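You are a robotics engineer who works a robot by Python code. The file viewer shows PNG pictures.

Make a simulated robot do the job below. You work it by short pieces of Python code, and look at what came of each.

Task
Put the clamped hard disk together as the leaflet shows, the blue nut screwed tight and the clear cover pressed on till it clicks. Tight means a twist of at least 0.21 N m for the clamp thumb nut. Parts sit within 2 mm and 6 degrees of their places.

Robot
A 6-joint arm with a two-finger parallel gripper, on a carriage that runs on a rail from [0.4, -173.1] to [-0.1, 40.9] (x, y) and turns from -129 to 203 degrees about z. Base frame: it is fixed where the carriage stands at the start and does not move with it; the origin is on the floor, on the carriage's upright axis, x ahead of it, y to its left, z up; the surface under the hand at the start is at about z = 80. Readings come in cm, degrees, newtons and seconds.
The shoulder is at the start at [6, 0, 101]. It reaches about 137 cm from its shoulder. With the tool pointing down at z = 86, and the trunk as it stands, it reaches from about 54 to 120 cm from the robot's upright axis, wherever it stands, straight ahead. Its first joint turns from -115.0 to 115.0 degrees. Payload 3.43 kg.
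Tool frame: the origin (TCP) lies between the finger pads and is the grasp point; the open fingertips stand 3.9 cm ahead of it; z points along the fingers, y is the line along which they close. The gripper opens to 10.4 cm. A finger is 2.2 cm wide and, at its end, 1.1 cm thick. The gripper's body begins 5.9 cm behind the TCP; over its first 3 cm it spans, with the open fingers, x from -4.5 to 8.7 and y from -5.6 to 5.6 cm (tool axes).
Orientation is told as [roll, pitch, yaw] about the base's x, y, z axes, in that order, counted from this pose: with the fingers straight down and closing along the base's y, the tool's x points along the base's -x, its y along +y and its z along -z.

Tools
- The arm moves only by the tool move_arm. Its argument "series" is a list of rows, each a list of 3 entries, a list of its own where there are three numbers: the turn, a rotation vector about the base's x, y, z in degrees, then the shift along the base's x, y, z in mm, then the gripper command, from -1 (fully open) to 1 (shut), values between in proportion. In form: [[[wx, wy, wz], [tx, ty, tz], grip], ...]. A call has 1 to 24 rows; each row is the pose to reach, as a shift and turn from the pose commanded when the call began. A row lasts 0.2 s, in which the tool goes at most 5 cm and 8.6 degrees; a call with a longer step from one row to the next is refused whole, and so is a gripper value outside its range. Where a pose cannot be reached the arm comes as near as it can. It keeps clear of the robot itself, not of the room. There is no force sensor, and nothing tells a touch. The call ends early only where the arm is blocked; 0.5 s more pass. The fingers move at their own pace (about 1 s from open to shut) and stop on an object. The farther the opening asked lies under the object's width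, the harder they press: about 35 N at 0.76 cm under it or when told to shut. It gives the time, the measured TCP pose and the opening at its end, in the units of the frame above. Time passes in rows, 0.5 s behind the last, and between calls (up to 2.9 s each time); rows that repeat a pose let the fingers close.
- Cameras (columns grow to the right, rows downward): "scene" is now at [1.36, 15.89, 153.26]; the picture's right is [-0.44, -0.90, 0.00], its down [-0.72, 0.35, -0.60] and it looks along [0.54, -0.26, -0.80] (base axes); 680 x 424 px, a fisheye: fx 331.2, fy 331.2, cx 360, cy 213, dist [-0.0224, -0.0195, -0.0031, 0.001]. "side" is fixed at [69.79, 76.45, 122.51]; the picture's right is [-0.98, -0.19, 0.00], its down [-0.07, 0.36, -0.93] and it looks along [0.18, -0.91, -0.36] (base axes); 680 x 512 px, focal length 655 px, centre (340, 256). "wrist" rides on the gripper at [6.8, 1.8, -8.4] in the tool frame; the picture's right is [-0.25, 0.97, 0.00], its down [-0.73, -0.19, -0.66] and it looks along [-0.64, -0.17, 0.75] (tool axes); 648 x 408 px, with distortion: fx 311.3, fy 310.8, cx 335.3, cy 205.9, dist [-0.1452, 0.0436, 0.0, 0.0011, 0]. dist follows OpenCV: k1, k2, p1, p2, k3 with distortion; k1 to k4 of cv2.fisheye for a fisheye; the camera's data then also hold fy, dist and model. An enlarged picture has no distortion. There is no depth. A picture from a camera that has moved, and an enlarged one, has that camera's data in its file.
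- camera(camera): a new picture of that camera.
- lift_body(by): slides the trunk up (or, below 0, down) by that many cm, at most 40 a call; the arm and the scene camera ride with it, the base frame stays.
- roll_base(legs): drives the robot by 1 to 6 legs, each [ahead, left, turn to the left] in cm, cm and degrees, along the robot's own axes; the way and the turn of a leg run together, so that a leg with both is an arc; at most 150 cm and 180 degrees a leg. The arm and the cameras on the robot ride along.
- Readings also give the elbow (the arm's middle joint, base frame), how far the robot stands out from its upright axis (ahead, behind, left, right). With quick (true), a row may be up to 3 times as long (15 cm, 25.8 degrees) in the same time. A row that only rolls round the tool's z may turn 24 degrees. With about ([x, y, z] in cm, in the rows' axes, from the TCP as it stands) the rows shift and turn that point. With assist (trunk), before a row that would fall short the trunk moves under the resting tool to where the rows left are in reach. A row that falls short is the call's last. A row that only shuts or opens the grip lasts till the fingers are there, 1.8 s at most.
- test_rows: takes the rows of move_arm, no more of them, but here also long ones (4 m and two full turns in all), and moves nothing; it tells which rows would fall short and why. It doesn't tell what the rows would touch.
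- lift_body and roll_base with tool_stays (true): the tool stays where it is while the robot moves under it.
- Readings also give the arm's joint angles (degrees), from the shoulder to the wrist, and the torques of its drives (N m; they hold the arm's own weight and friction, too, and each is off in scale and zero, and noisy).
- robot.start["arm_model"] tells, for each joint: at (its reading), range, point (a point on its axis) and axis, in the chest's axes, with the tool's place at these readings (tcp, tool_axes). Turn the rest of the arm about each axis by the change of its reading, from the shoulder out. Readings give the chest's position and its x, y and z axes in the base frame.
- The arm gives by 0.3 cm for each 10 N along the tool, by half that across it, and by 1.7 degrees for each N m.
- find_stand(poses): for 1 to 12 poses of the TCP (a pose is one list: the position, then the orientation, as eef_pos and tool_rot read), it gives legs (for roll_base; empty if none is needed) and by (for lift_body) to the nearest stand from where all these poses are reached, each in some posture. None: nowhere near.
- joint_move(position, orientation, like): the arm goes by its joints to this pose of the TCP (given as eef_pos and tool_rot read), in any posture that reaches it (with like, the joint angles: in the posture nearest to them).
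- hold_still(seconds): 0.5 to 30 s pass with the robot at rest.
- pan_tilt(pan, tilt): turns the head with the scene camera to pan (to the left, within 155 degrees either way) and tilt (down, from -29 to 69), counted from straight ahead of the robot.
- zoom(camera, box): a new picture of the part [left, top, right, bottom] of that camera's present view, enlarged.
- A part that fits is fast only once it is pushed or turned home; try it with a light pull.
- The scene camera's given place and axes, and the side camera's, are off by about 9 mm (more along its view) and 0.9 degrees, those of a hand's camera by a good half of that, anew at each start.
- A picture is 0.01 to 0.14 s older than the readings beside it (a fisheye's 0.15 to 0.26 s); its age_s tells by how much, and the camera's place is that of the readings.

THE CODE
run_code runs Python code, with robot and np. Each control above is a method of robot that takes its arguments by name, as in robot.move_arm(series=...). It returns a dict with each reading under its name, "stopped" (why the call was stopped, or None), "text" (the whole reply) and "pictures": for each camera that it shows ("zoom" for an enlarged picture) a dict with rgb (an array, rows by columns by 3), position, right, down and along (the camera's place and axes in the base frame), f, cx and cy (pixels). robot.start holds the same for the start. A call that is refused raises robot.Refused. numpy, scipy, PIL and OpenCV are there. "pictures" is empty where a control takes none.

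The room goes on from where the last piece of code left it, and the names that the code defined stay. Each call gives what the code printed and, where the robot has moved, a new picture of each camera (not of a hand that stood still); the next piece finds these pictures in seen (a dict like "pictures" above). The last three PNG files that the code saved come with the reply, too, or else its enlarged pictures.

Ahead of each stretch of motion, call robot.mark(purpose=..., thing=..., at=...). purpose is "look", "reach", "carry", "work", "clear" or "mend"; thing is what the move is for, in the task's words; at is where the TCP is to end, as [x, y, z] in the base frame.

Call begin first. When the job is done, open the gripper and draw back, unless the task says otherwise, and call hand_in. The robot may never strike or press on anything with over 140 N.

Request:
begin()

```text
The code runs in /workdir/runs/start0.
clock: 0.0
eef_pos: [98.72, 6.72, 110.76]
tool_rot: [-0.1, 0.0, 0.0]
gripper_width: 10.4
joint angles: [-4.2, 42.2, 0.0, 74.9, 0.0, 62.9, 4.2]
joint torques: [-3.63, -62.26, -3.69, -17.67, 0.06, -0.78, 0.24]
elbow: [55.78, 3.65, 148.88]
trunk travel left (down, up): [-62.5, 36.5]
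robot x, y, heading: [0.08, -0.1, 0.0]
stands out: [104.3, 25.2, 63.9, 196.1]
chest position: [0.04, -0.06, 100.99]
chest axes: [[1.0, 0.0, 0.0], [0.0, 1.0, 0.0], [0.0, 0.0, 1.0]]
head pan, tilt: [-26.0, 53.0]
at 0 s; pictures: scene, wrist, side
```

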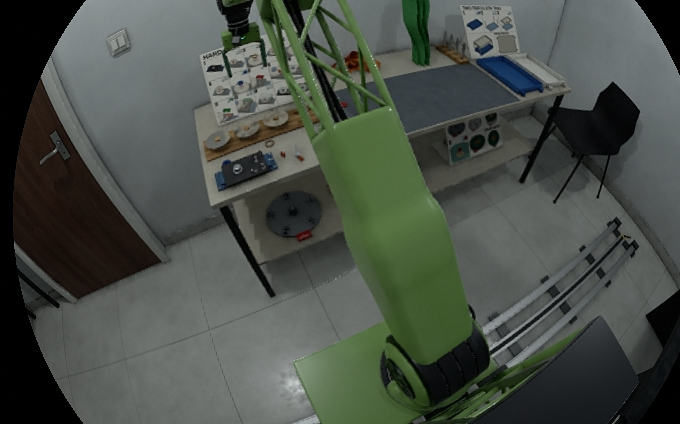

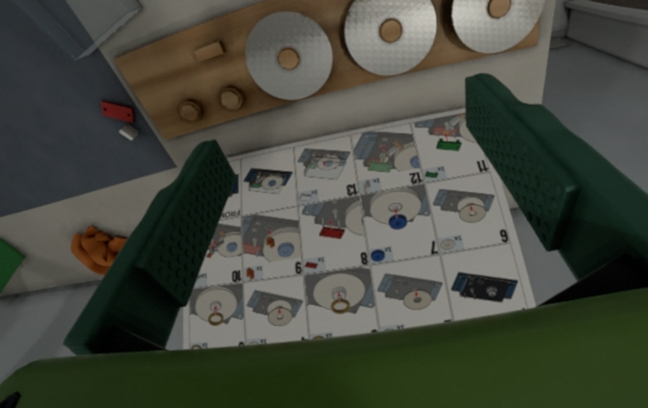

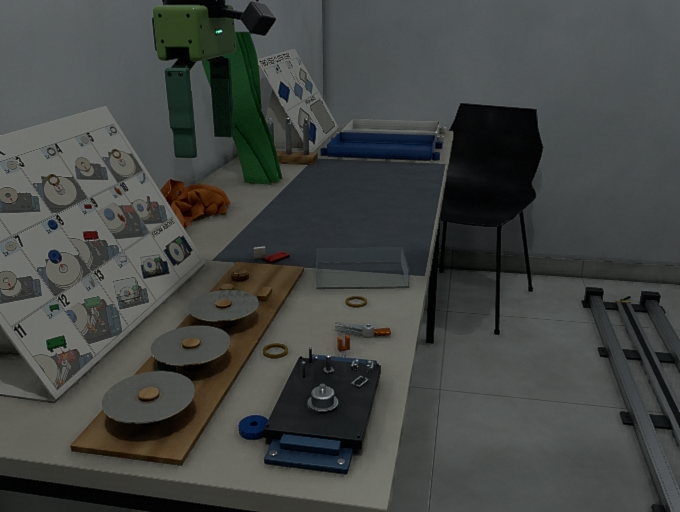

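```python
print(robot.start.keys())
print(robot.start['arm_model'])
from PIL import Image
import cv2
def save(p,name,scale=1):
    im=Image.fromarray(p['rgb'] if isinstance(p,dict) else p)
    if scale!=1: im=im.resize((int(im.width*scale),int(im.height*scale)),Image.LANCZOS)
    im.save(name)
for k,p in robot.start['pictures'].items():
    print(k,{a:b for a,b in p.items() if a!='rgb'})
z=robot.zoom(camera='wrist',box=[170,100,550,360])
print(z['text'])
p=z['pictures']['zoom'];print(p['rgb'].shape,{a:b for a,b in p.items() if a!='rgb'})
save(p['rgb'][::-1,::-1],'a.png')
z=robot.zoom(camera='side',box=[0,100,220,400]); save(z['pictures']['zoom'],'b.png')
z=robot.zoom(camera='side',box=[220,230,430,490]); save(z['pictures']['zoom'],'c.png')
```

```text
dict_keys(['stopped', 'text', 'clock', 'eef_pos', 'tool_rot', 'gripper_width', 'joint angles', 'joint torques', 'elbow', 'trunk travel left (down, up)', 'robot x, y, heading', 'stands out', 'chest position', 'chest axes', 'head pan, tilt', 'pictures', 'arm_model'])
{'at': [-4.17, 42.22, 0.0, 74.86, 0.0, 62.92, 4.17], 'range': [[-112.0, 112.0], [-18.0, 155.0], [0.0, 0.0], [2.0, 147.0], [-164.0, 164.0], [-115.0, 115.0], [-172.0, 172.0]], 'point': [[6.0, 0.0, -10.0], [6.0, 0.0, 0.0], [19.87, 1.01, 15.33], [55.67, 3.62, 47.98], [70.85, 4.73, 45.42], [98.62, 6.76, 31.18], [98.63, 6.76, 24.18]], 'axis': [[0.0, 0.0, -1.0], [-0.0728, 0.9973, 0.0], [0.0, 0.0, 0.0], [-0.0728, 0.9973, 0.0], [0.888, 0.0648, -0.4552], [-0.0728, 0.9973, 0.0], [0.0001, 0.0, -1.0]], 'slides': [False, False, False, False, False, False, False], 'tcp': [98.63, 6.76, 9.73], 'tool_axes': [[-1.0, 0.0, -0.0001], [0.0, 1.0, 0.0], [0.0001, 0.0, -1.0]]}
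scene {'position': array([  1.36,  15.89, 153.26]), 'right': array([-0.4376, -0.8992,  0.    ]), 'down': array([-0.7181,  0.3495, -0.6019]), 'along': array([ 0.5412, -0.2634, -0.7986]), 'f': 331.2, 'cx': 360.0, 'cy': 213.0, 'fy': 331.2, 'dist': array([-0.0224, -0.0195, -0.0031,  0.001 ]), 'model': 'fisheye', 'age_s': 0.233}
wrist {'position': array([ 91.75,   8.54, 119.24]), 'right': array([ 2.529e-01,  9.675e-01, -7.000e-04]), 'down': array([ 0.7304, -0.1904,  0.656 ]), 'along': array([ 0.6345, -0.1664, -0.7548]), 'f': 311.3, 'cx': 335.3, 'cy': 205.9, 'fy': 310.8, 'dist': array([-0.1452,  0.0436,  0.    ,  0.0011,  0.    ]), 'model': 'radial', 'age_s': 0.034}
side {'position': array([ 69.79,  76.45, 122.51]), 'right': array([-0.9811, -0.1937,  0.    ]), 'down': array([-0.0702,  0.3553, -0.9321]), 'along': array([ 0.1806, -0.9144, -0.3622]), 'f': 655.1, 'cx': 340.0, 'cy': 256.0, 'age_s': 0.018}
1.44 times; it has an f, cx and cy of its own
(411, 648, 3) {'position': array([ 91.75,   8.54, 119.24]), 'right': array([ 2.529e-01,  9.675e-01, -7.000e-04]), 'down': array([ 0.7304, -0.1904,  0.656 ]), 'along': array([ 0.6345, -0.1664, -0.7548]), 'f': 448.4, 'cx': 282.7, 'cy': 165.7, 'age_s': 0.034}
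at 0 s; pictures: a.png, b.png, c.png
```

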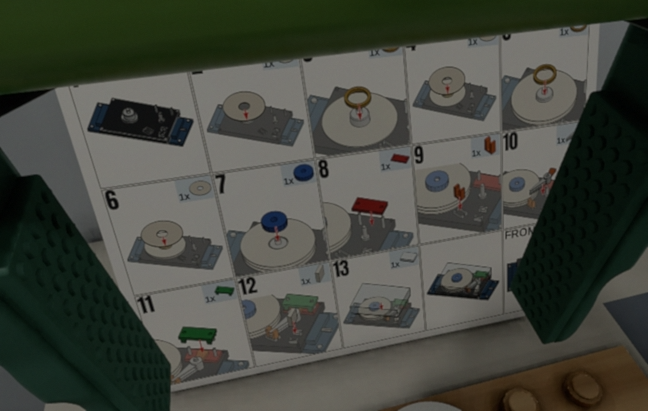

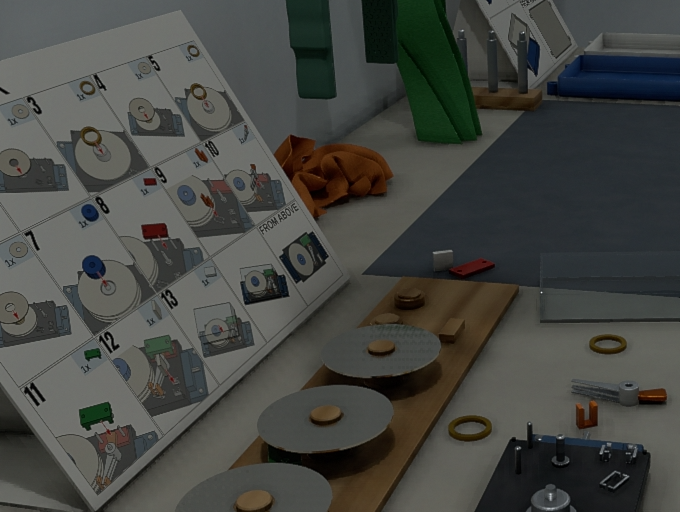

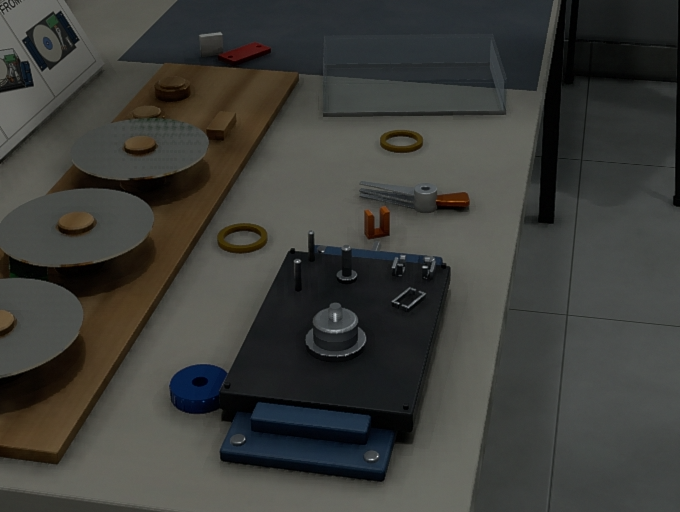

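```python
def bright(a,g=1.8):
    return np.clip(a.astype(float)*g,0,255).astype(np.uint8)
def Z(cam,box,name=None,flip=False,g=1.0):
    z=robot.zoom(camera=cam,box=[int(v) for v in box]); p=z['pictures']['zoom']
    a=p['rgb']
    if flip: a=a[::-1,::-1]
    if name: save(bright(a,g),name)
    return p
Z('wrist',[290,185,435,275],'a.png',True,2.0)
Z('wrist',[195,195,330,285],'b.png',True,2.0)
Z('wrist',[340,110,500,210],'c.png',True,2.0)
```

```text
at 0 s; pictures: a.png, b.png, c.png
```

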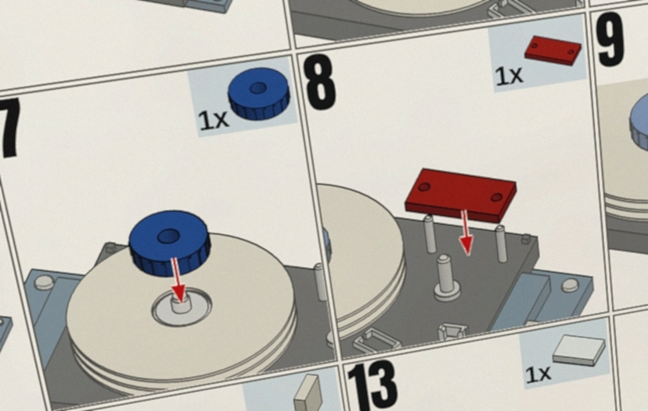

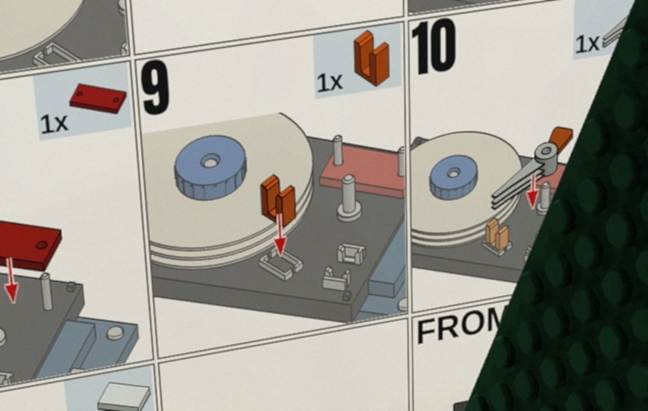

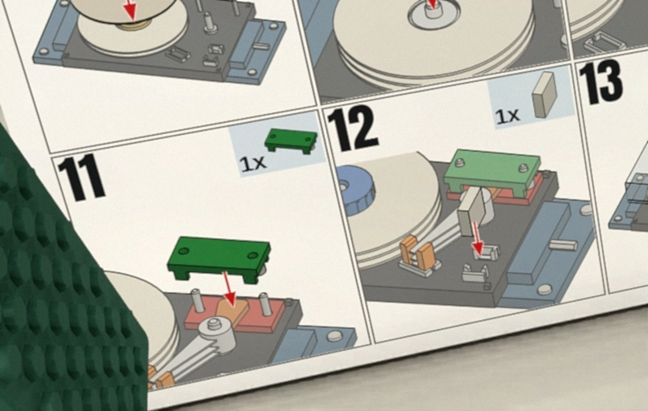

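```python
Z('wrist',[215,135,360,215],'a.png',True,2.0)
Z('side',[105,205,210,310],'b.png',False,2.0)
Z('side',[10,280,130,400],'c.png',False,2.0)
```

```text
at 0 s; pictures: a.png, b.png, c.png
```

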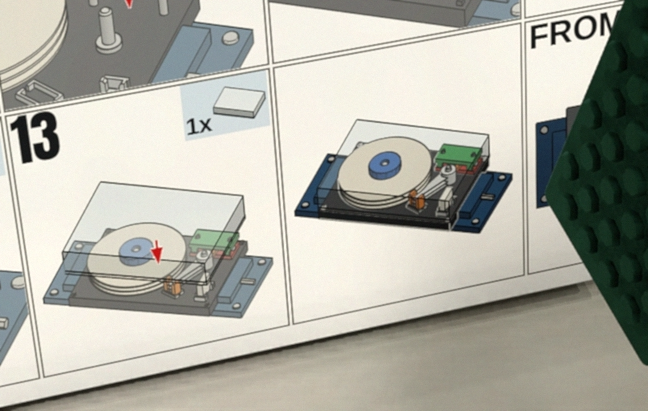

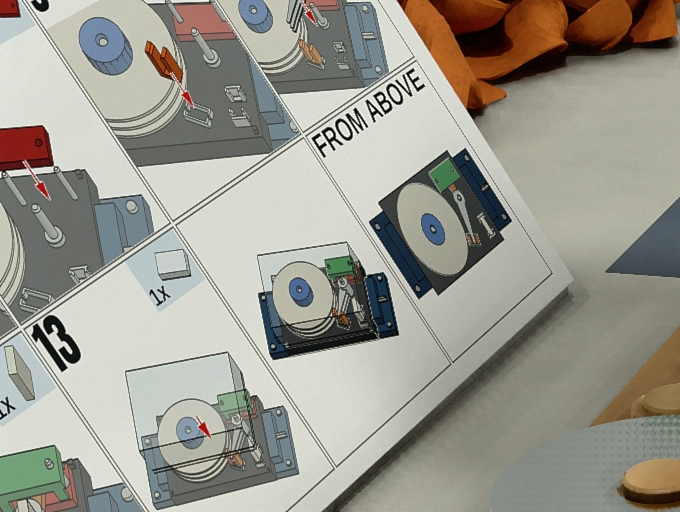

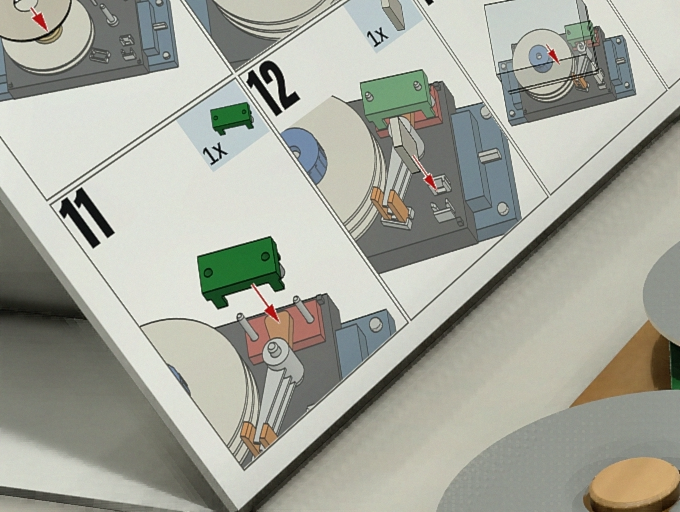

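```python
Z('side',[155,225,205,280],'a.png',False,2.0)
Z('side',[115,180,185,240],'b.png',False,2.0)
Z('side',[90,270,290,440],'c.png',False,2.0)
```

```text
at 0 s; pictures: a.png, b.png, c.png
```

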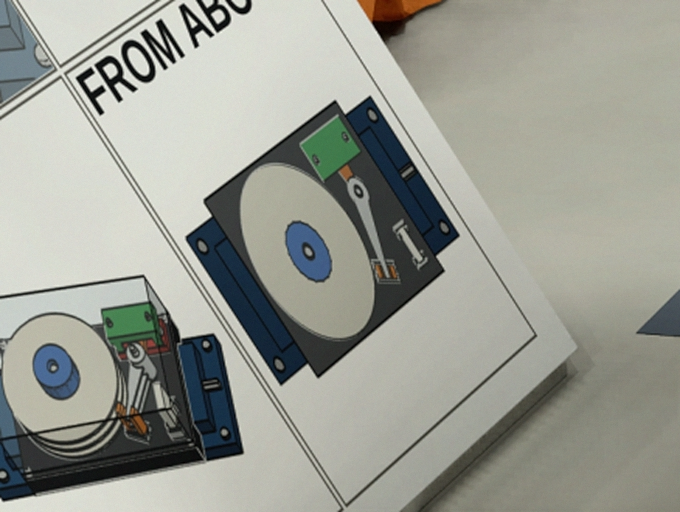

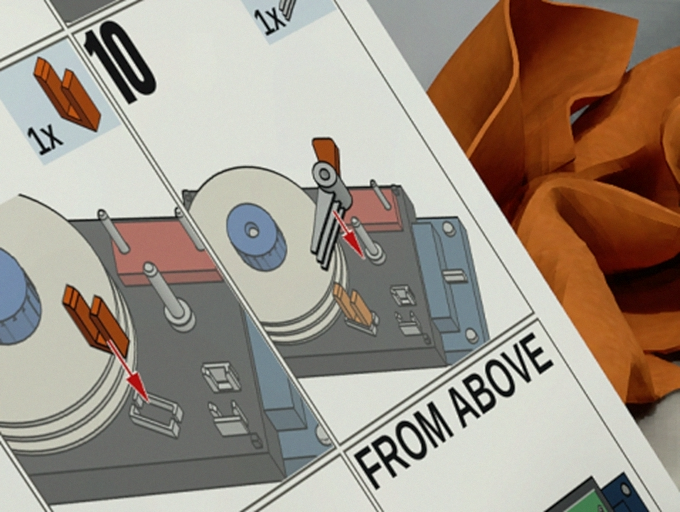

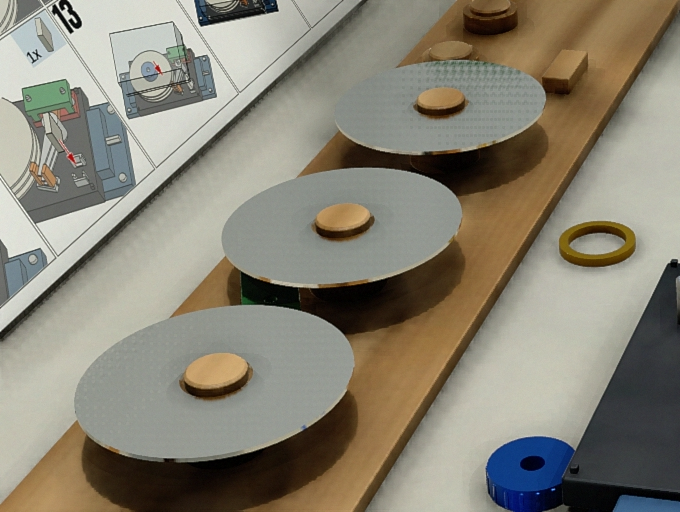

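```python
Z('scene',[195,100,325,200],'a.png',False,1.6)
Z('side',[260,335,390,480],'b.png',False,2.0)
Z('wrist',[80,0,330,170],'c.png',False,2.0)
```

```text
at 0 s; pictures: a.png, b.png, c.png
```

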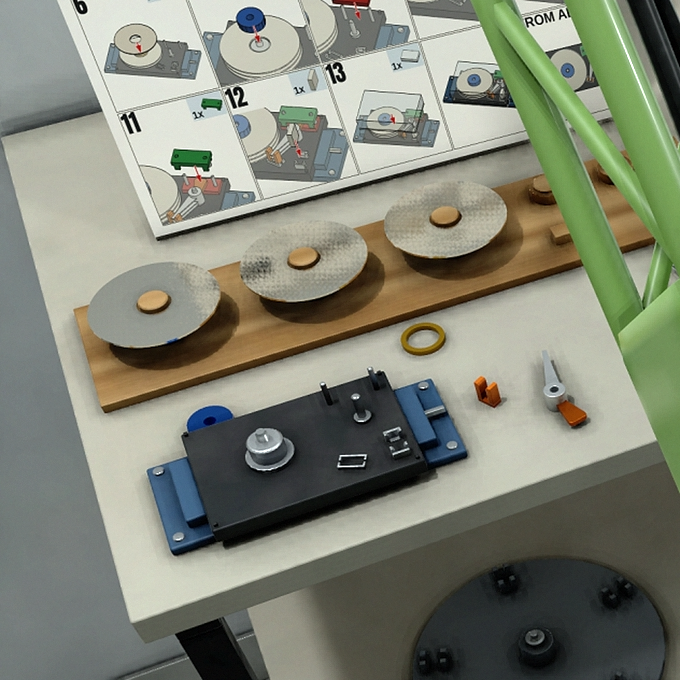

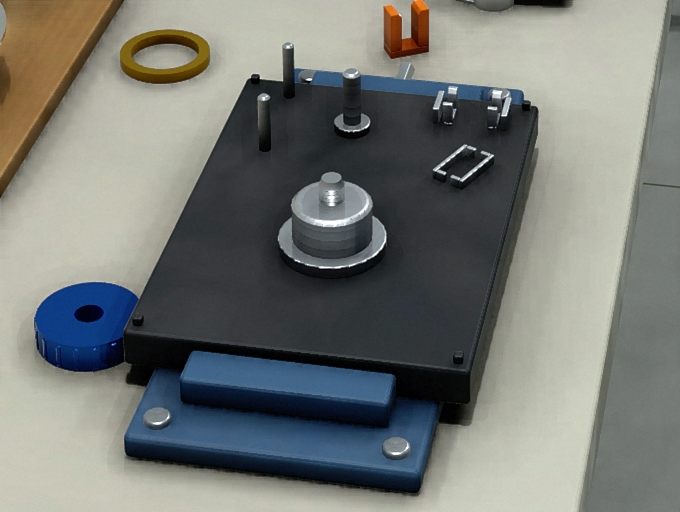

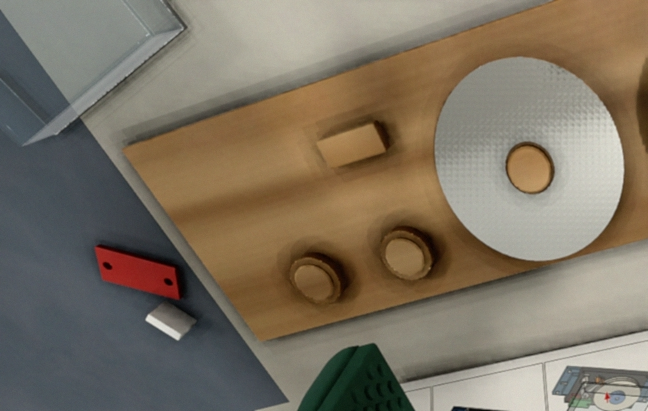

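```python
Z('side',[140,345,220,405],'a.png',False,2.5)
Z('side',[310,285,410,360],'b.png',False,2.0)
Z('side',[225,225,425,315],'c.png',False,2.0)
```

```text
at 0 s; pictures: a.png, b.png, c.png
```

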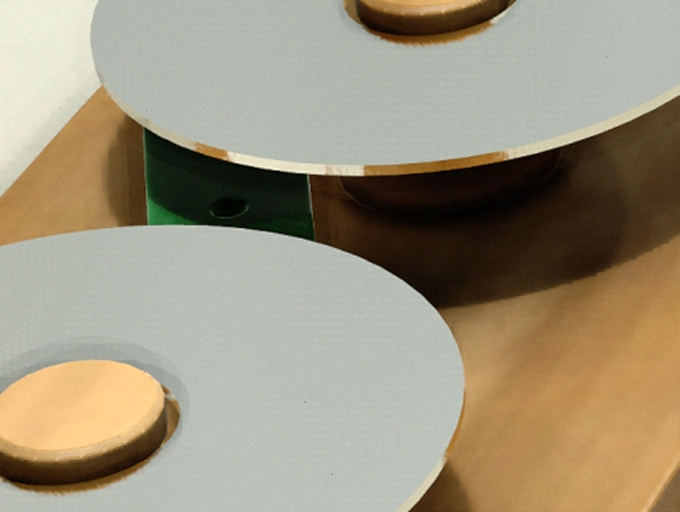

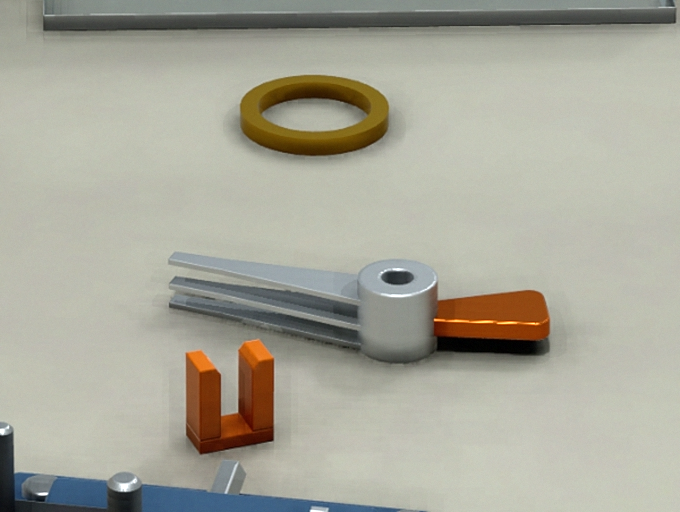

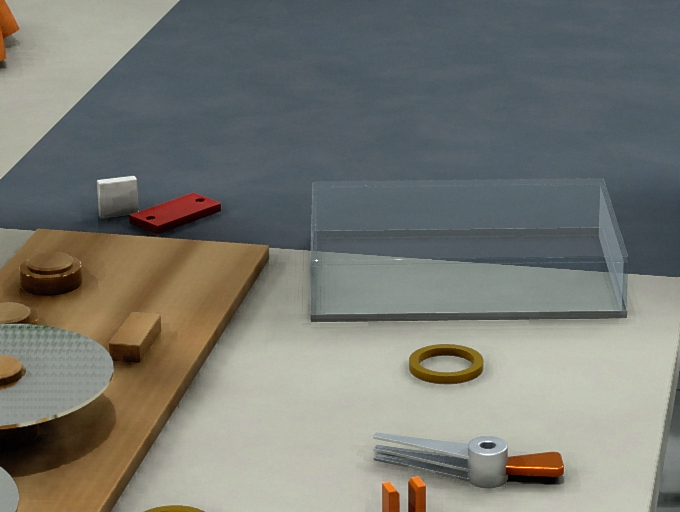

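```python
Z('scene',[195,35,305,130],'a.png',False,1.6)
Z('side',[0,110,150,260],'b.png',False,2.0)
Z('wrist',[280,255,530,345],'c.png',True,2.2)
```

```text
at 0 s; pictures: a.png, b.png, c.png
```

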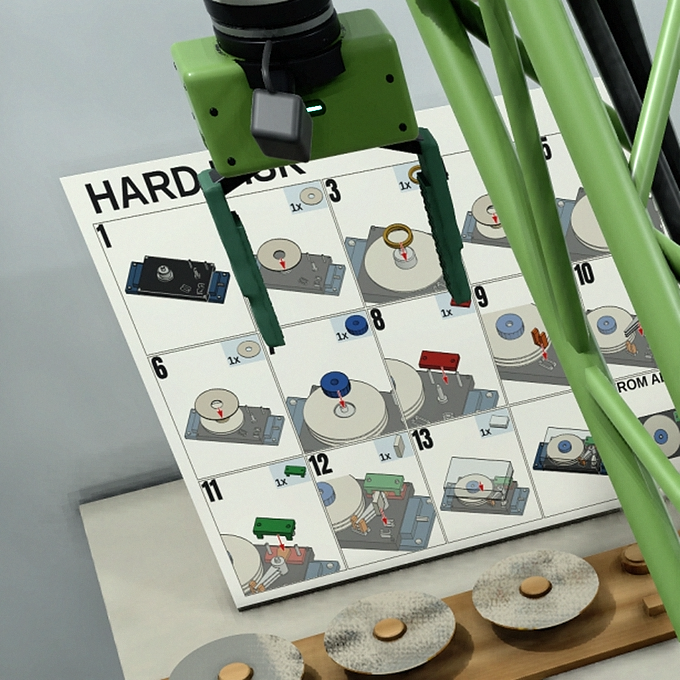

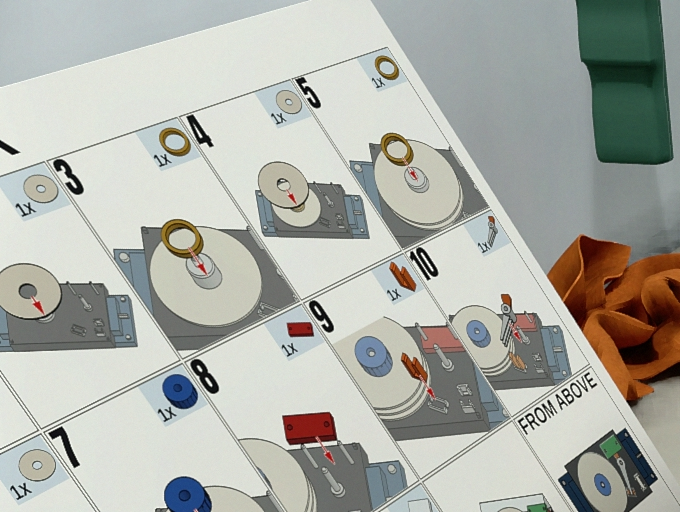

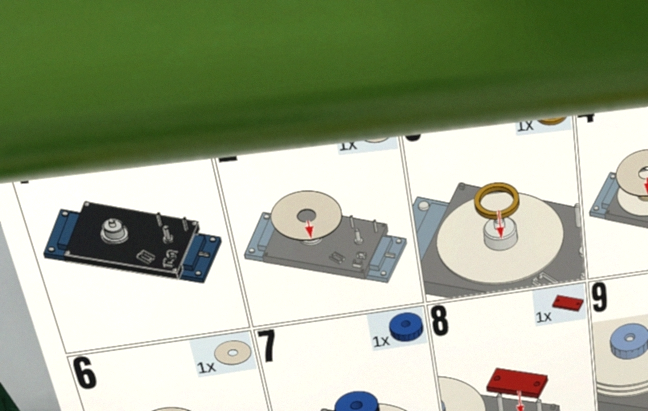

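```python
from scipy.spatial.transform import Rotation as Rot
from scipy.optimize import least_squares
np.set_printoptions(precision=3,suppress=True,linewidth=150)
def ray(p,u,v):
    x=(u-p['cx'])/p['f']; y=(v-p['cy'])/p.get('fy',p['f'])
    if 'dist' in p:
        K=np.array([[p['f'],0,p['cx']],[0,p['fy'],p['cy']],[0,0,1]])
        pt=np.array([[[u,v]]],float)
        if p['model']=='fisheye': x,y=cv2.fisheye.undistortPoints(pt,K,np.array(p['dist']))[0,0]
        else: x,y=cv2.undistortPointsIter(pt,K,np.array(p['dist']),None,None,(3,100,1e-9))[0,0]
    d=x*np.array(p['right'])+y*np.array(p['down'])+np.array(p['along'])
    return np.array(p['position'],float),d/np.linalg.norm(d)
def hit(p,u,v,z):
    o,d=ray(p,u,v); return o+d*(z-o[2])/d[2]
def tri(*obs):
    A=np.zeros((3,3));b=np.zeros(3);rs=[ray(*o) for o in obs]
    for o,d in rs:
        M=np.eye(3)-np.outer(d,d);A+=M;b+=M@o
    X=np.linalg.solve(A,b)
    return X,[float(np.linalg.norm(np.cross(X-o,d))) for o,d in rs]
sc1=Z('scene',[195,100,325,200]); sd1=Z('side',[260,335,390,480]); sd2=Z('side',[90,270,290,440]); sd3=Z('side',[225,225,425,315]); wr1=Z('wrist',[80,0,330,170])
for p in (sc1,sd1,sd2,sd3,wr1): print({a:b for a,b in p.items() if a!='rgb'},p['rgb'].shape)
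w0=robot.start['pictures']['wrist']
print('spindle top',tri((sc1,262,432),(sd1,332,178)))
print('pivot top',tri((sc1,355,397),(sd1,351,73)))
print('pin1',tri((sc1,323,384),(sd1,263,96)))
print('pin2',tri((sc1,371,369),(sd1,288,45)))
print('nut',tri((sc1,210,419),(sd1,88,313)))
print('ring',tri((sc1,423,336),(sd1,165,50)))
print('peg1',tri((sc1,153,299),(sd2,216,371)),tri((w0,499,7),(sd2,216,371)))
print('peg2',tri((sc1,303,256),(sd2,343,217)),tri((w0,391,30),(sd2,343,217)))
print('peg3',tri((sc1,445,214),(sd2,440,98)),tri((w0,289,58),(sd2,440,98)))
print('red',tri((wr1,107,267),(sd3,199,198)),tri((wr1,168,283),(sd3,151,217)))
```

```text
{'position': array([  1.36,  15.89, 153.26]), 'right': array([-0.438, -0.899,  0.   ]), 'down': array([-0.718,  0.349, -0.602]), 'along': array([ 0.541, -0.263, -0.799]), 'f': 1444.1, 'cx': 833.4, 'cy': 653.7, 'age_s': 0.233} (680, 680, 3)
{'position': array([ 69.79,  76.45, 122.51]), 'right': array([-0.981, -0.194,  0.   ]), 'down': array([-0.07 ,  0.355, -0.932]), 'along': array([ 0.181, -0.914, -0.362]), 'f': 2313.2, 'cx': 393.0, 'cy': -279.0, 'age_s': 0.018} (512, 680, 3)
{'position': array([ 69.79,  76.45, 122.51]), 'right': array([-0.981, -0.194,  0.   ]), 'down': array([-0.07 ,  0.355, -0.932]), 'along': array([ 0.181, -0.914, -0.362]), 'f': 1973.1, 'cx': 791.8, 'cy': -42.2, 'age_s': 0.018} (512, 680, 3)
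{'position': array([ 69.79,  76.45, 122.51]), 'right': array([-0.981, -0.194,  0.   ]), 'down': array([-0.07 ,  0.355, -0.932]), 'along': array([ 0.181, -0.914, -0.362]), 'f': 2227.4, 'cx': 391.0, 'cy': 208.4, 'age_s': 0.018} (512, 680, 3)
{'position': array([ 91.75,   8.54, 119.24]), 'right': array([ 0.253,  0.968, -0.001]), 'down': array([ 0.73 , -0.19 ,  0.656]), 'along': array([ 0.634, -0.166, -0.755]), 'f': 643.9, 'cx': 630.3, 'cy': 485.1, 'age_s': 0.034} (411, 648, 3)
spindle top (array([82.469, 19.443, 84.715]), [0.7360448587893105, 0.7360448587892975])
pivot top (array([83.324, 12.911, 84.49 ]), [0.7073162771363821, 0.7073162771363719])
pin1 (array([85.819, 14.585, 84.318]), [0.7126658223410359, 0.712665822341016])
pin2 (array([85.849, 11.165, 84.3  ]), [0.6840966366461579, 0.6840966366461472])
nut (array([89.132, 22.699, 81.423]), [0.6480870794199581, 0.6480870794199446])
ring (array([91.626,  6.482, 80.984]), [0.5976922748640205, 0.5976922748639919])
peg1 (array([100.   ,  23.683,  84.437]), [0.559615743010783, 0.5596157430107578]) (array([99.78 , 23.591, 84.847]), [0.48626845176240074, 0.48626845176242195])
peg2 (array([100.144,  12.563,  84.42 ]), [0.5389897332879544, 0.5389897332879463]) (array([99.737, 12.595, 84.905]), [0.5980490065850758, 0.5980490065850624])
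peg3 (array([100.342,   1.404,  84.442]), [0.4901970396743144, 0.49019703967432776]) (array([99.797,  1.678, 85.037]), [0.6199086593429793, 0.6199086593429589])
red (array([ 99.103, -24.753,  82.379]), [0.5446081212046542, 0.544608121204665]) (array([100.878, -22.222,  82.148]), [0.522476740336439, 0.5224767403364499])
at 0 s; pictures: 025_zoom.png, 026_zoom.png, 027_zoom.png
```

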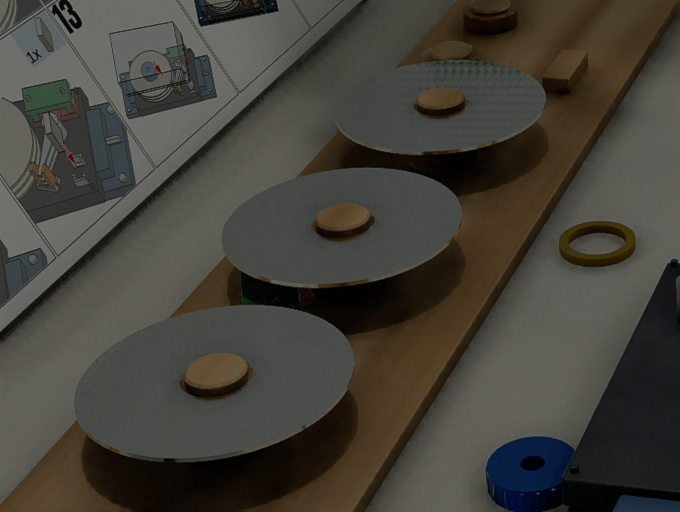

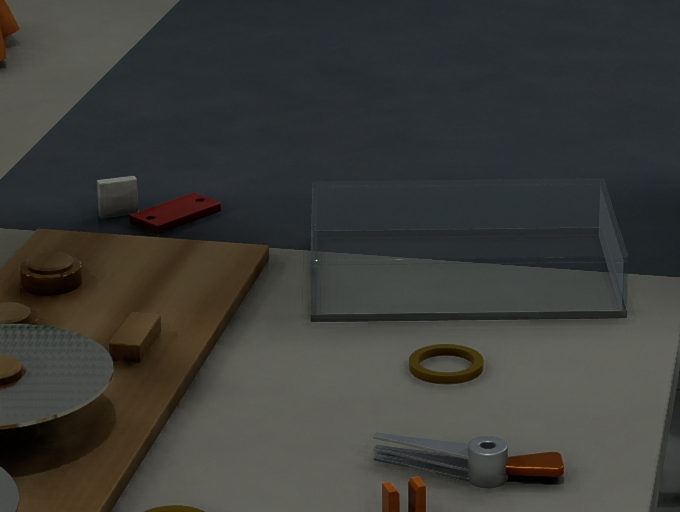

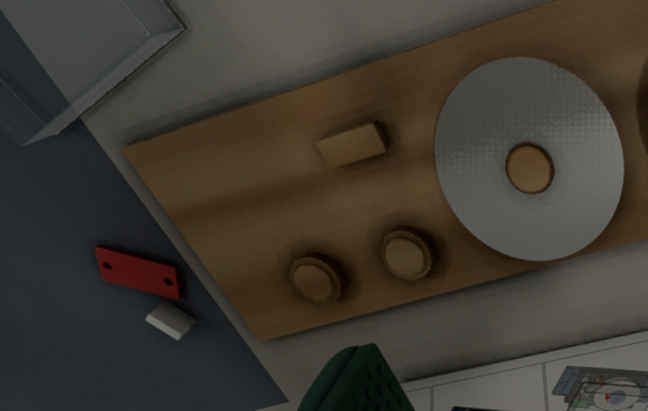

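```python
f1=Z('wrist',[150,120,270,240],'a.png',False,3.0)
f2=Z('wrist',[440,55,580,175],'b.png',False,3.0)
f3=Z('side',[130,0,290,170],'c.png',False,2.5)
for p in (f1,f2,f3): print({a:b for a,b in p.items() if a in('f','cx','cy')},p['rgb'].shape)
print(hit(w0,228,158,80.5),hit(w0,468,107,80.5))
print(tri((sc1,158,238),(robot.start['pictures']['side'],54,398)))
```

```text
{'f': 999.9, 'cx': 747.2, 'cy': 294.7} (411, 648, 3)
{'f': 933.3, 'cx': -244.0, 'cy': 504.9} (411, 648, 3)
{'f': 1973.1, 'cx': 731.5, 'cy': 771.0} (512, 680, 3)
[111.184 -13.017  80.5  ] [111.856  21.515  80.5  ]
(array([112.201,  22.325,  81.296]), [0.679229272147332, 0.6792292721473422])
at 0 s; pictures: a.png, b.png, c.png
```

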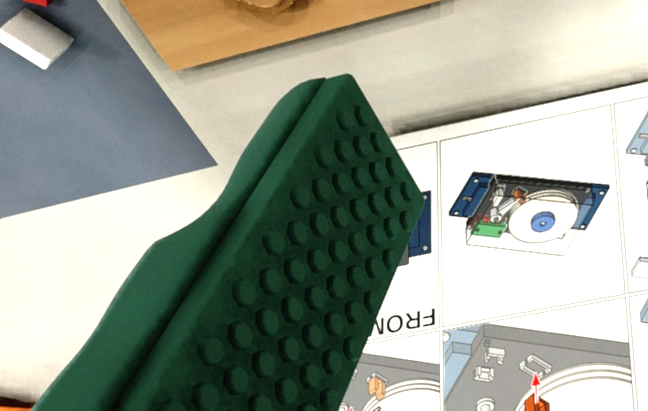

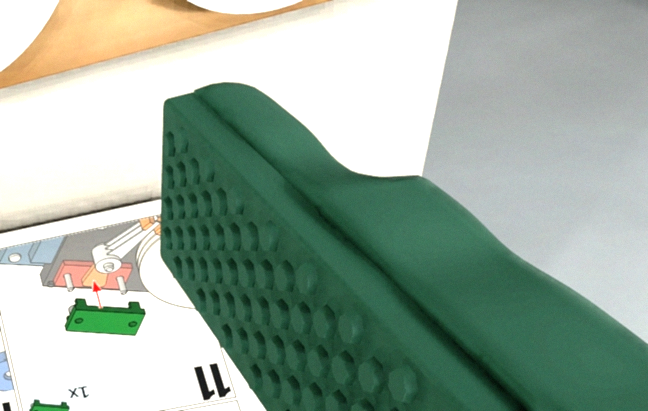

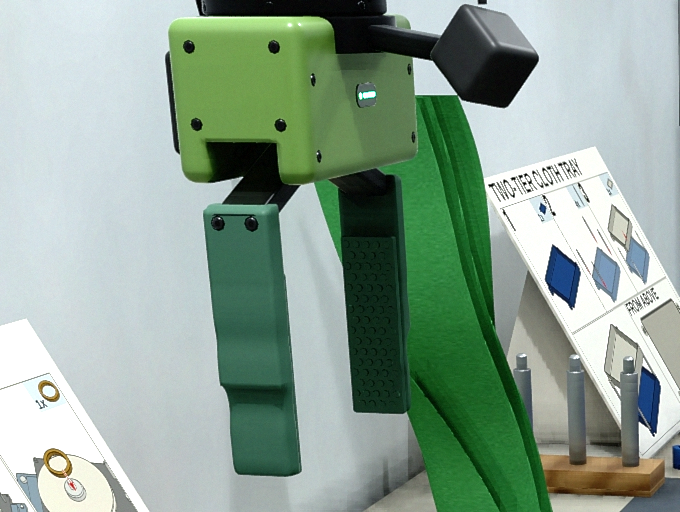

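```python
R0=np.diag([-1.,1,-1])
def Rtool(rpy): return Rot.from_euler('xyz',rpy,degrees=True).as_matrix()@R0
def camR(p):
    M=np.array([p['right'],p['down'],p['along']],float).T
    U,S,Vt=np.linalg.svd(M); return U@Vt
st=robot.start
Rt=Rtool(st['tool_rot']); 
Rc_nom=Rt.T@camR(w0); tc_nom=Rt.T@(np.array(w0['position'])-np.array(st['eef_pos']))
print(Rc_nom.T,tc_nom)
def projc(p,Xc):
    Xc=np.atleast_2d(Xc)
    if 'dist' in p:
        K=np.array([[p['f'],0,p['cx']],[0,p['fy'],p['cy']],[0,0,1]])
        if p['model']=='fisheye': return cv2.fisheye.projectPoints(Xc[None].astype(float),np.zeros(3),np.zeros(3),K,np.array(p['dist']))[0][0]
        return cv2.projectPoints(Xc.astype(float),np.zeros(3),np.zeros(3),K,np.array(p['dist']))[0][:,0]
    return np.c_[p['cx']+p['f']*Xc[:,0]/Xc[:,2],p['cy']+p['f']*Xc[:,1]/Xc[:,2]]
for p,y in((f1,-5.2),(f2,5.2)):
    print(projc(p,(np.array([[1.1,y,3.9],[-1.1,y,3.9]])-tc_nom)@Rc_nom))
# platter size
for uv in [(435,150),(624,170),(520,57),(540,261)]:
    print(hit(wr1,*uv,84.3))
for uv in [(335,108),(545,105),(222,232),(462,225),(75,395),(354,372)]:
    print(hit(sd2,*uv,84.0))
help(robot.move_arm)
```

```text
[[-0.253  0.967 -0.001]
 [-0.73  -0.192 -0.656]
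 [-0.635 -0.165  0.755]] [ 6.97   1.805 -8.483]
[[374.456 119.782]
 [443.349 238.219]]
[[110.754 170.655]
 [112.481 312.006]]
[97.414 -2.961 84.3  ]
[100.668   5.854  84.3  ]
[94.847  2.509 84.3  ]
[104.007   0.158  84.3  ]
[105.565   1.546  84.   ]
[96.378 -0.587 84.   ]
[105.358  13.087  84.   ]
[96.21 10.7  84.  ]
[105.099  24.63   84.   ]
[96.267 21.444 84.   ]
Help on function call in module __main__:

call(**given)
at 0 s; pictures: none, as the robot has not moved
```

```python
obs=[(f1,[1.1,-5.2,3.9],(351,74)),(f1,[-1.1,-5.2,3.9],(424,197)),(f2,[1.1,5.2,3.9],(164,100)),(f2,[-1.1,5.2,3.9],(162,256))]
def res(x):
    Rc=Rot.from_rotvec(x[:3],degrees=True).as_matrix()@Rc_nom; tc=np.array([6.8,1.8,-8.4])+x[3:6]
    r=[]
    for p,X,uv in obs:
        X=np.array(X)+[0,np.sign(X[1])*x[6],0]
        r+=list((projc(p,(X-tc)@Rc)[0]-uv)/2)
    return np.r_[r,x[:3]/0.4,x[3:6]/0.5,x[6]/0.05]
s=least_squares(res,np.zeros(7));print(s.x,s.fun)
for i in range(3):
    r=robot.camera(camera='wrist'); print(r['text'], r['pictures']['wrist']['position'], r.keys())
r=robot.test_rows(series=[[[0,0,90],[13,-50,-180],-1]]);print(r['text'])
r=robot.test_rows(series=[[[0,0,-90],[13,-50,-180],-1]]);print(r['text'])
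```

```text
[ 0.099 -0.304  0.044 -0.726 -0.38   0.359  0.124] [-0.37  -1.757  1.125  1.927  0.165 -0.901 -0.879  1.066  0.248 -0.759  0.11  -1.452 -0.76   0.717  2.475]
taken [ 91.75   8.54 119.24] dict_keys(['stopped', 'text', 'taken', 'pictures'])
taken [ 91.75   8.54 119.24] dict_keys(['stopped', 'text', 'taken', 'pictures'])
taken [ 91.75   8.54 119.24] dict_keys(['stopped', 'text', 'taken', 'pictures'])
every row is in reach
every row is in reach
at 0 s; pictures: scene, wrist, side
```

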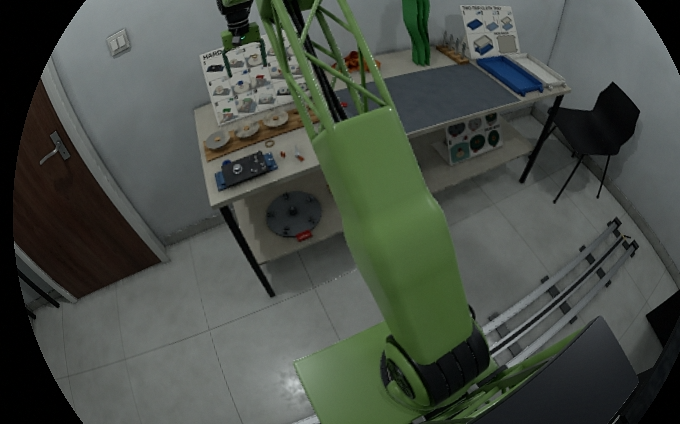

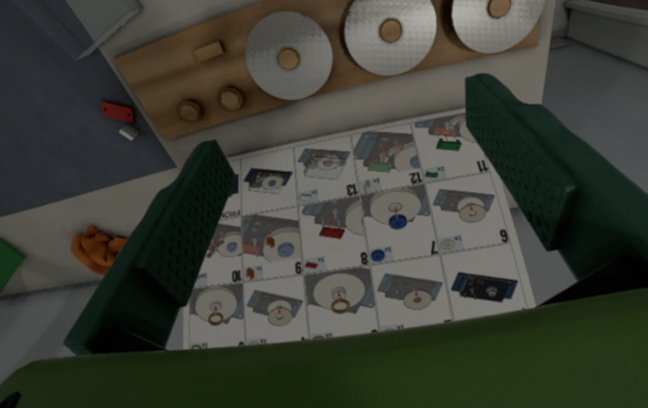

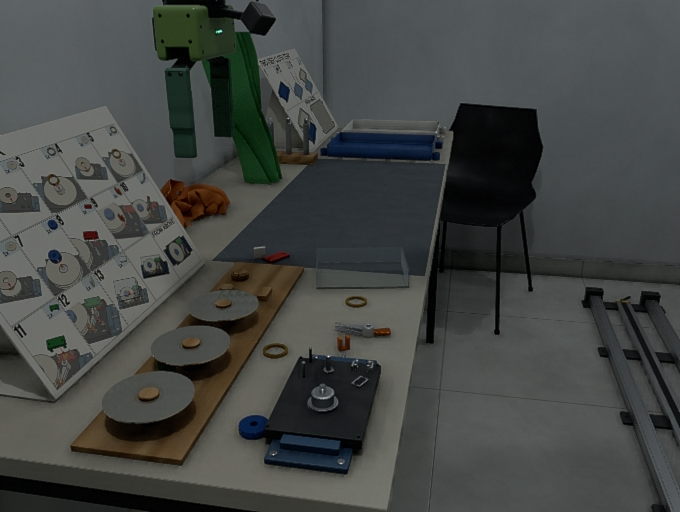

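```python
import time
CMD={'p':np.array([98.69,6.71,110.74]),'R':Rtool([0,0,0]),'g':-1.0}
LOG=[]
def gcmd(w): return float(np.clip(1-2*w/10.4,-1,1))
def yawR(y,roll=0,pitch=0): return Rtool([roll,pitch,y])
def send(poses,show=True,**kw):
    # poses: list of (p,R,g) absolute
    r=None
    for i in range(0,len(poses),24):
        ch=poses[i:i+24]; rows=[]
        for p,R,g in ch:
            w=Rot.from_matrix(R@CMD['R'].T).as_rotvec(degrees=True)
            rows.append([[float(v) for v in w],[float(v) for v in (np.array(p)-CMD['p'])*10],float(g)])
        r=robot.move_arm(series=rows,**kw)
        CMD['p'],CMD['R'],CMD['g']=np.array(ch[-1][0],float),ch[-1][1],ch[-1][2]
        LOG.append(dict(cmd=dict(CMD),r={k:v for k,v in r.items() if k!='pictures'}))
        if r['stopped']:
            print('STOPPED',r['stopped']);print(r['text']);break
    global LAST
    LAST=r
    if show: print('t',r['clock'],'cmd',CMD['p'],'meas',r['eef_pos'],r['tool_rot'],'w',r['gripper_width'],'tq',r['joint torques'])
    return r
def plan(wps,v=4.0,w=8.0,acc=3,blend=2.0,nmin=2):
    # wps: list of (p, R or None, g or None); smooth path through them, corners rounded
    P=[CMD['p']];Rs=[CMD['R']];G=[CMD['g']]
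    for p,R,g in wps:
        P.append(np.array(p,float));Rs.append(Rs[-1] if R is None else R);G.append(G[-1] if g is None else g)
    c=[0]
    for i in range(1,len(P)):
        ang=np.degrees(Rot.from_matrix(Rs[i]@Rs[i-1].T).magnitude())
        c.append(c[-1]+max(np.linalg.norm(P[i]-P[i-1])/v,ang/w,1e-3))
    c=np.array(c); T=c[-1]
    from scipy.spatial.transform import Slerp
    sl=Slerp(c,Rot.from_matrix(np.array(Rs))); P=np.array(P)
    def pos(s): return np.array([np.interp(s,c,P[:,k]) for k in range(3)])
    n=max(nmin,int(np.ceil(T+min(acc-1,T)*1.0)))
    while True:
        k=np.arange(n)+0.5; sp=np.minimum(1,np.minimum(k,n-k)/max(min(acc-1,n/2),0.5)); s=np.cumsum(sp)/sp.sum()*T
        if np.diff(np.r_[0,s]).max()<=1.02: break
        n+=1
    out=[]
    for si in s:
        si=min(si,T); h=min(blend/v,si,T-si)
        p=np.mean([pos(x) for x in np.linspace(si-h,si+h,9)],0)
        out.append((p,sl(si).as_matrix(),float(np.interp(si,c,G))))
    return out
def go(*wps,**kw): return send(plan(list(wps),**kw))
SH={}
def shot(name,cam,box=None,g=1.8,file=None):
    if box is None: p=robot.camera(camera=cam)['pictures'][cam]
    else: p=robot.zoom(camera=cam,box=[int(round(v)) for v in box])['pictures']['zoom']
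    p=dict(p);p['cam']=cam;p['k']=len(LOG)-1;p['cmd']=dict(CMD);SH[name]=p
    if file: save(bright(p['rgb'],g),file)
    return p
# keep start pictures
for n,p,c in (('sc1',sc1,'scene'),('sd1',sd1,'side'),('sd2',sd2,'side'),('sd3',sd3,'side'),('wr1',wr1,'wrist'),('f1',f1,'wrist'),('f2',f2,'wrist'),('f3',f3,'side'),('w0',w0,'wrist')):
    p=dict(p);p['cam']=c;p['k']=-1;p['cmd']=dict(CMD);SH[n]=p
shot('s_a','wrist',[235,0,455,110],file='a.png');shot('s_b','wrist',[400,0,570,80],file='b.png');shot('s_c','wrist',[80,30,260,150],file='c.png')
shot('s_sdL','side',[60,330,250,470]);shot('s_sdM','side',[170,240,320,350]);shot('s_sdR','side',[300,235,420,360]);shot('s_scA','scene',[200,120,290,195]);shot('s_scB','scene',[255,100,330,175])
for r_ in plan([([99.7,3.0,100],yawR(55),None)]): print(r_[0],Rot.from_matrix(r_[1]@R0).as_euler('xyz',degrees=True))
```

```text
[ 98.726   6.578 110.356] [0.    0.    1.964]
[ 98.834   6.18  109.206] [0.    0.    7.857]
[ 98.979   5.65  107.671] [ 0.     0.    15.714]
[ 99.123   5.12  106.137] [ 0.     0.    23.571]
[ 99.267   4.59  104.603] [ 0.     0.    31.429]
[ 99.411   4.06  103.069] [ 0.     0.    39.286]
[ 99.556   3.53  101.534] [ 0.     0.    47.143]
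[ 99.664   3.133 100.384] [ 0.     0.    53.036]
[ 99.7   3.  100. ] [ 0.  0. 55.]
at 0 s; pictures: a.png, b.png, c.png
```

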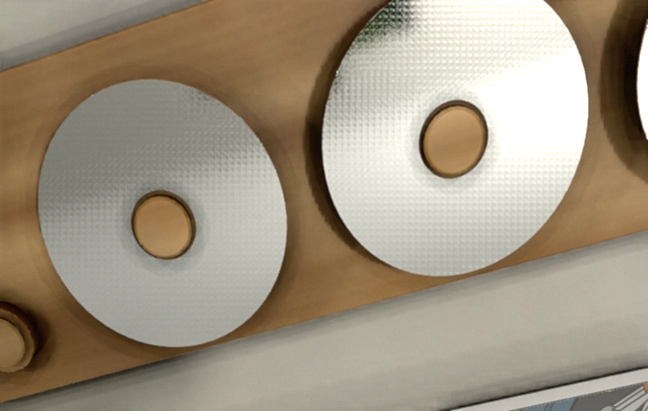

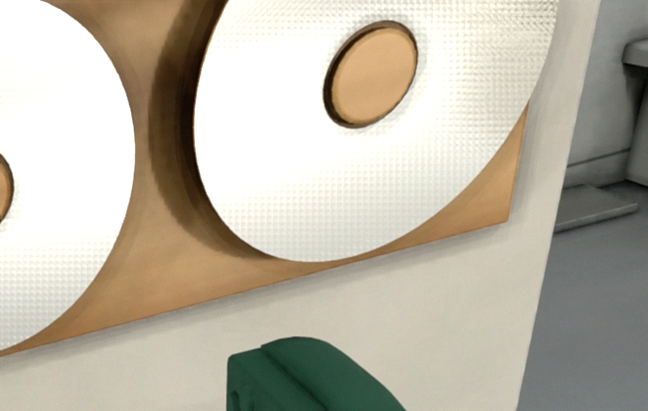

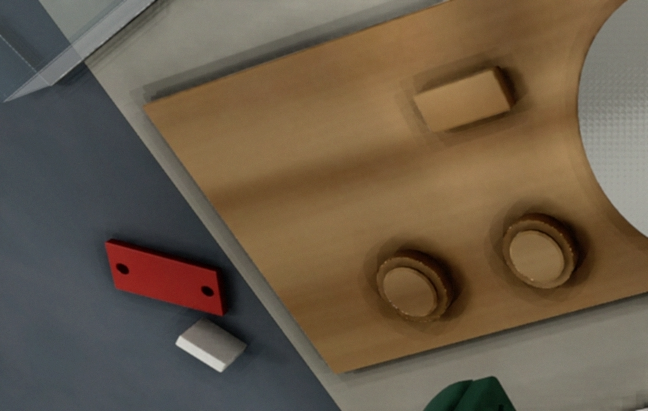

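```python
robot.mark(purpose='reach',thing='first platter',at=[99.6,1.5,88.0])
r=go(([99.6,1.6,99.0],yawR(90),-1))
print(r['text'])
print(r['pictures'].keys())
```

```text
t 3.2 cmd [99.6  1.6 99. ] meas [99.56, 1.69, 99.01] [0.0, 0.1, 90.4] w 10.4 tq [-4.02, -64.92, -4.62, -16.72, 0.16, -0.73, 0.25]
clock: 3.2
eef_pos: [99.56, 1.69, 99.01]
tool_rot: [0.0, 0.1, 90.4]
gripper_width: 10.4
joint angles: [-1.0, 47.3, 0.0, 79.4, -0.1, 53.2, -89.2]
joint torques: [-4.02, -64.92, -4.62, -16.72, 0.16, -0.73, 0.25]
elbow: [59.85, 1.07, 144.17]
joints allow a turn about the tool's z of: [260.0, -80.0]
trunk travel left (down, up): [-62.5, 36.5]
robot x, y, heading: [0.08, -0.1, 0.0]
stands out: [106.1, 25.2, 63.9, 196.1]
chest position: [0.04, -0.06, 100.99]
chest axes: [[1.0, 0.0, 0.0], [0.0, 1.0, 0.0001], [0.0, -0.0001, 1.0]]
head pan, tilt: [-26.0, 53.0]
dict_keys([])
at 3 s; pictures: scene, wrist, side
```

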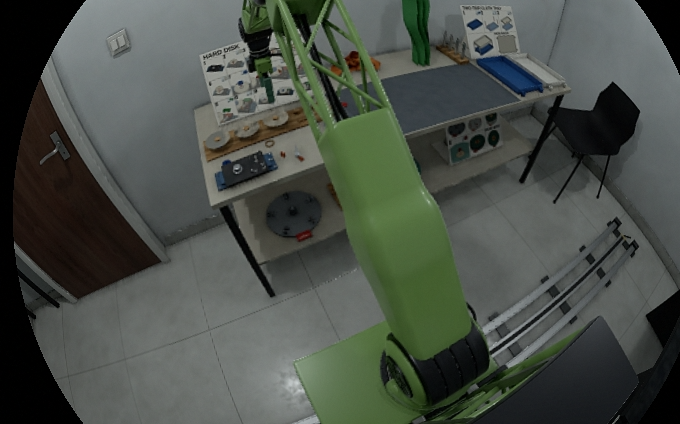

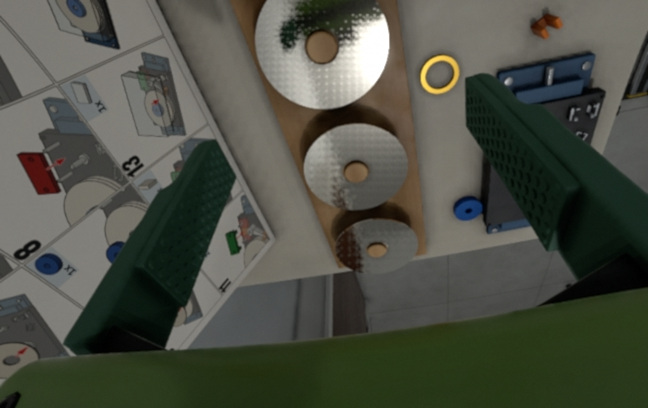

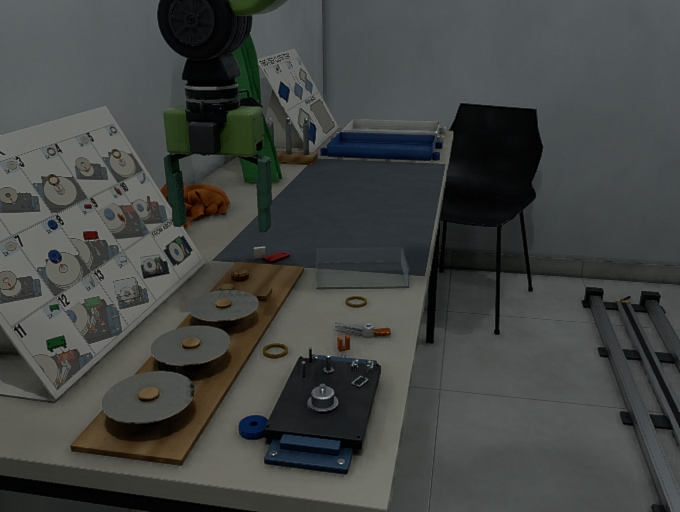

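```python
p=shot('w1','wrist')
Rw=camR(p); Rt=Rw@Rc_nom.T
print(p['position'],Rot.from_matrix(Rt@R0).as_euler('xyz',degrees=True), np.array(p['position'])-Rt@np.array([6.8,1.8,-8.4]))
Rt0=camR(w0)@Rc_nom.T;print(np.array(w0['position'])-Rt0@np.array([6.8,1.8,-8.4]))
shot('1a','wrist',[240,0,410,120],1.5,'a.png');shot('1b','wrist',[280,110,530,280],1.7,'b.png');shot('1c','wrist',[410,0,630,150],2.0,'c.png')
shot('1sd','side',[150,100,300,250]);shot('1sc','scene',[235,40,305,110])
```

```text
[ 97.8   -5.08 107.62] [-0.118  0.048 90.252] [99.587  1.721 99.218]
[ 98.55    6.725 110.843]
at 3 s; pictures: a.png, b.png, c.png
```

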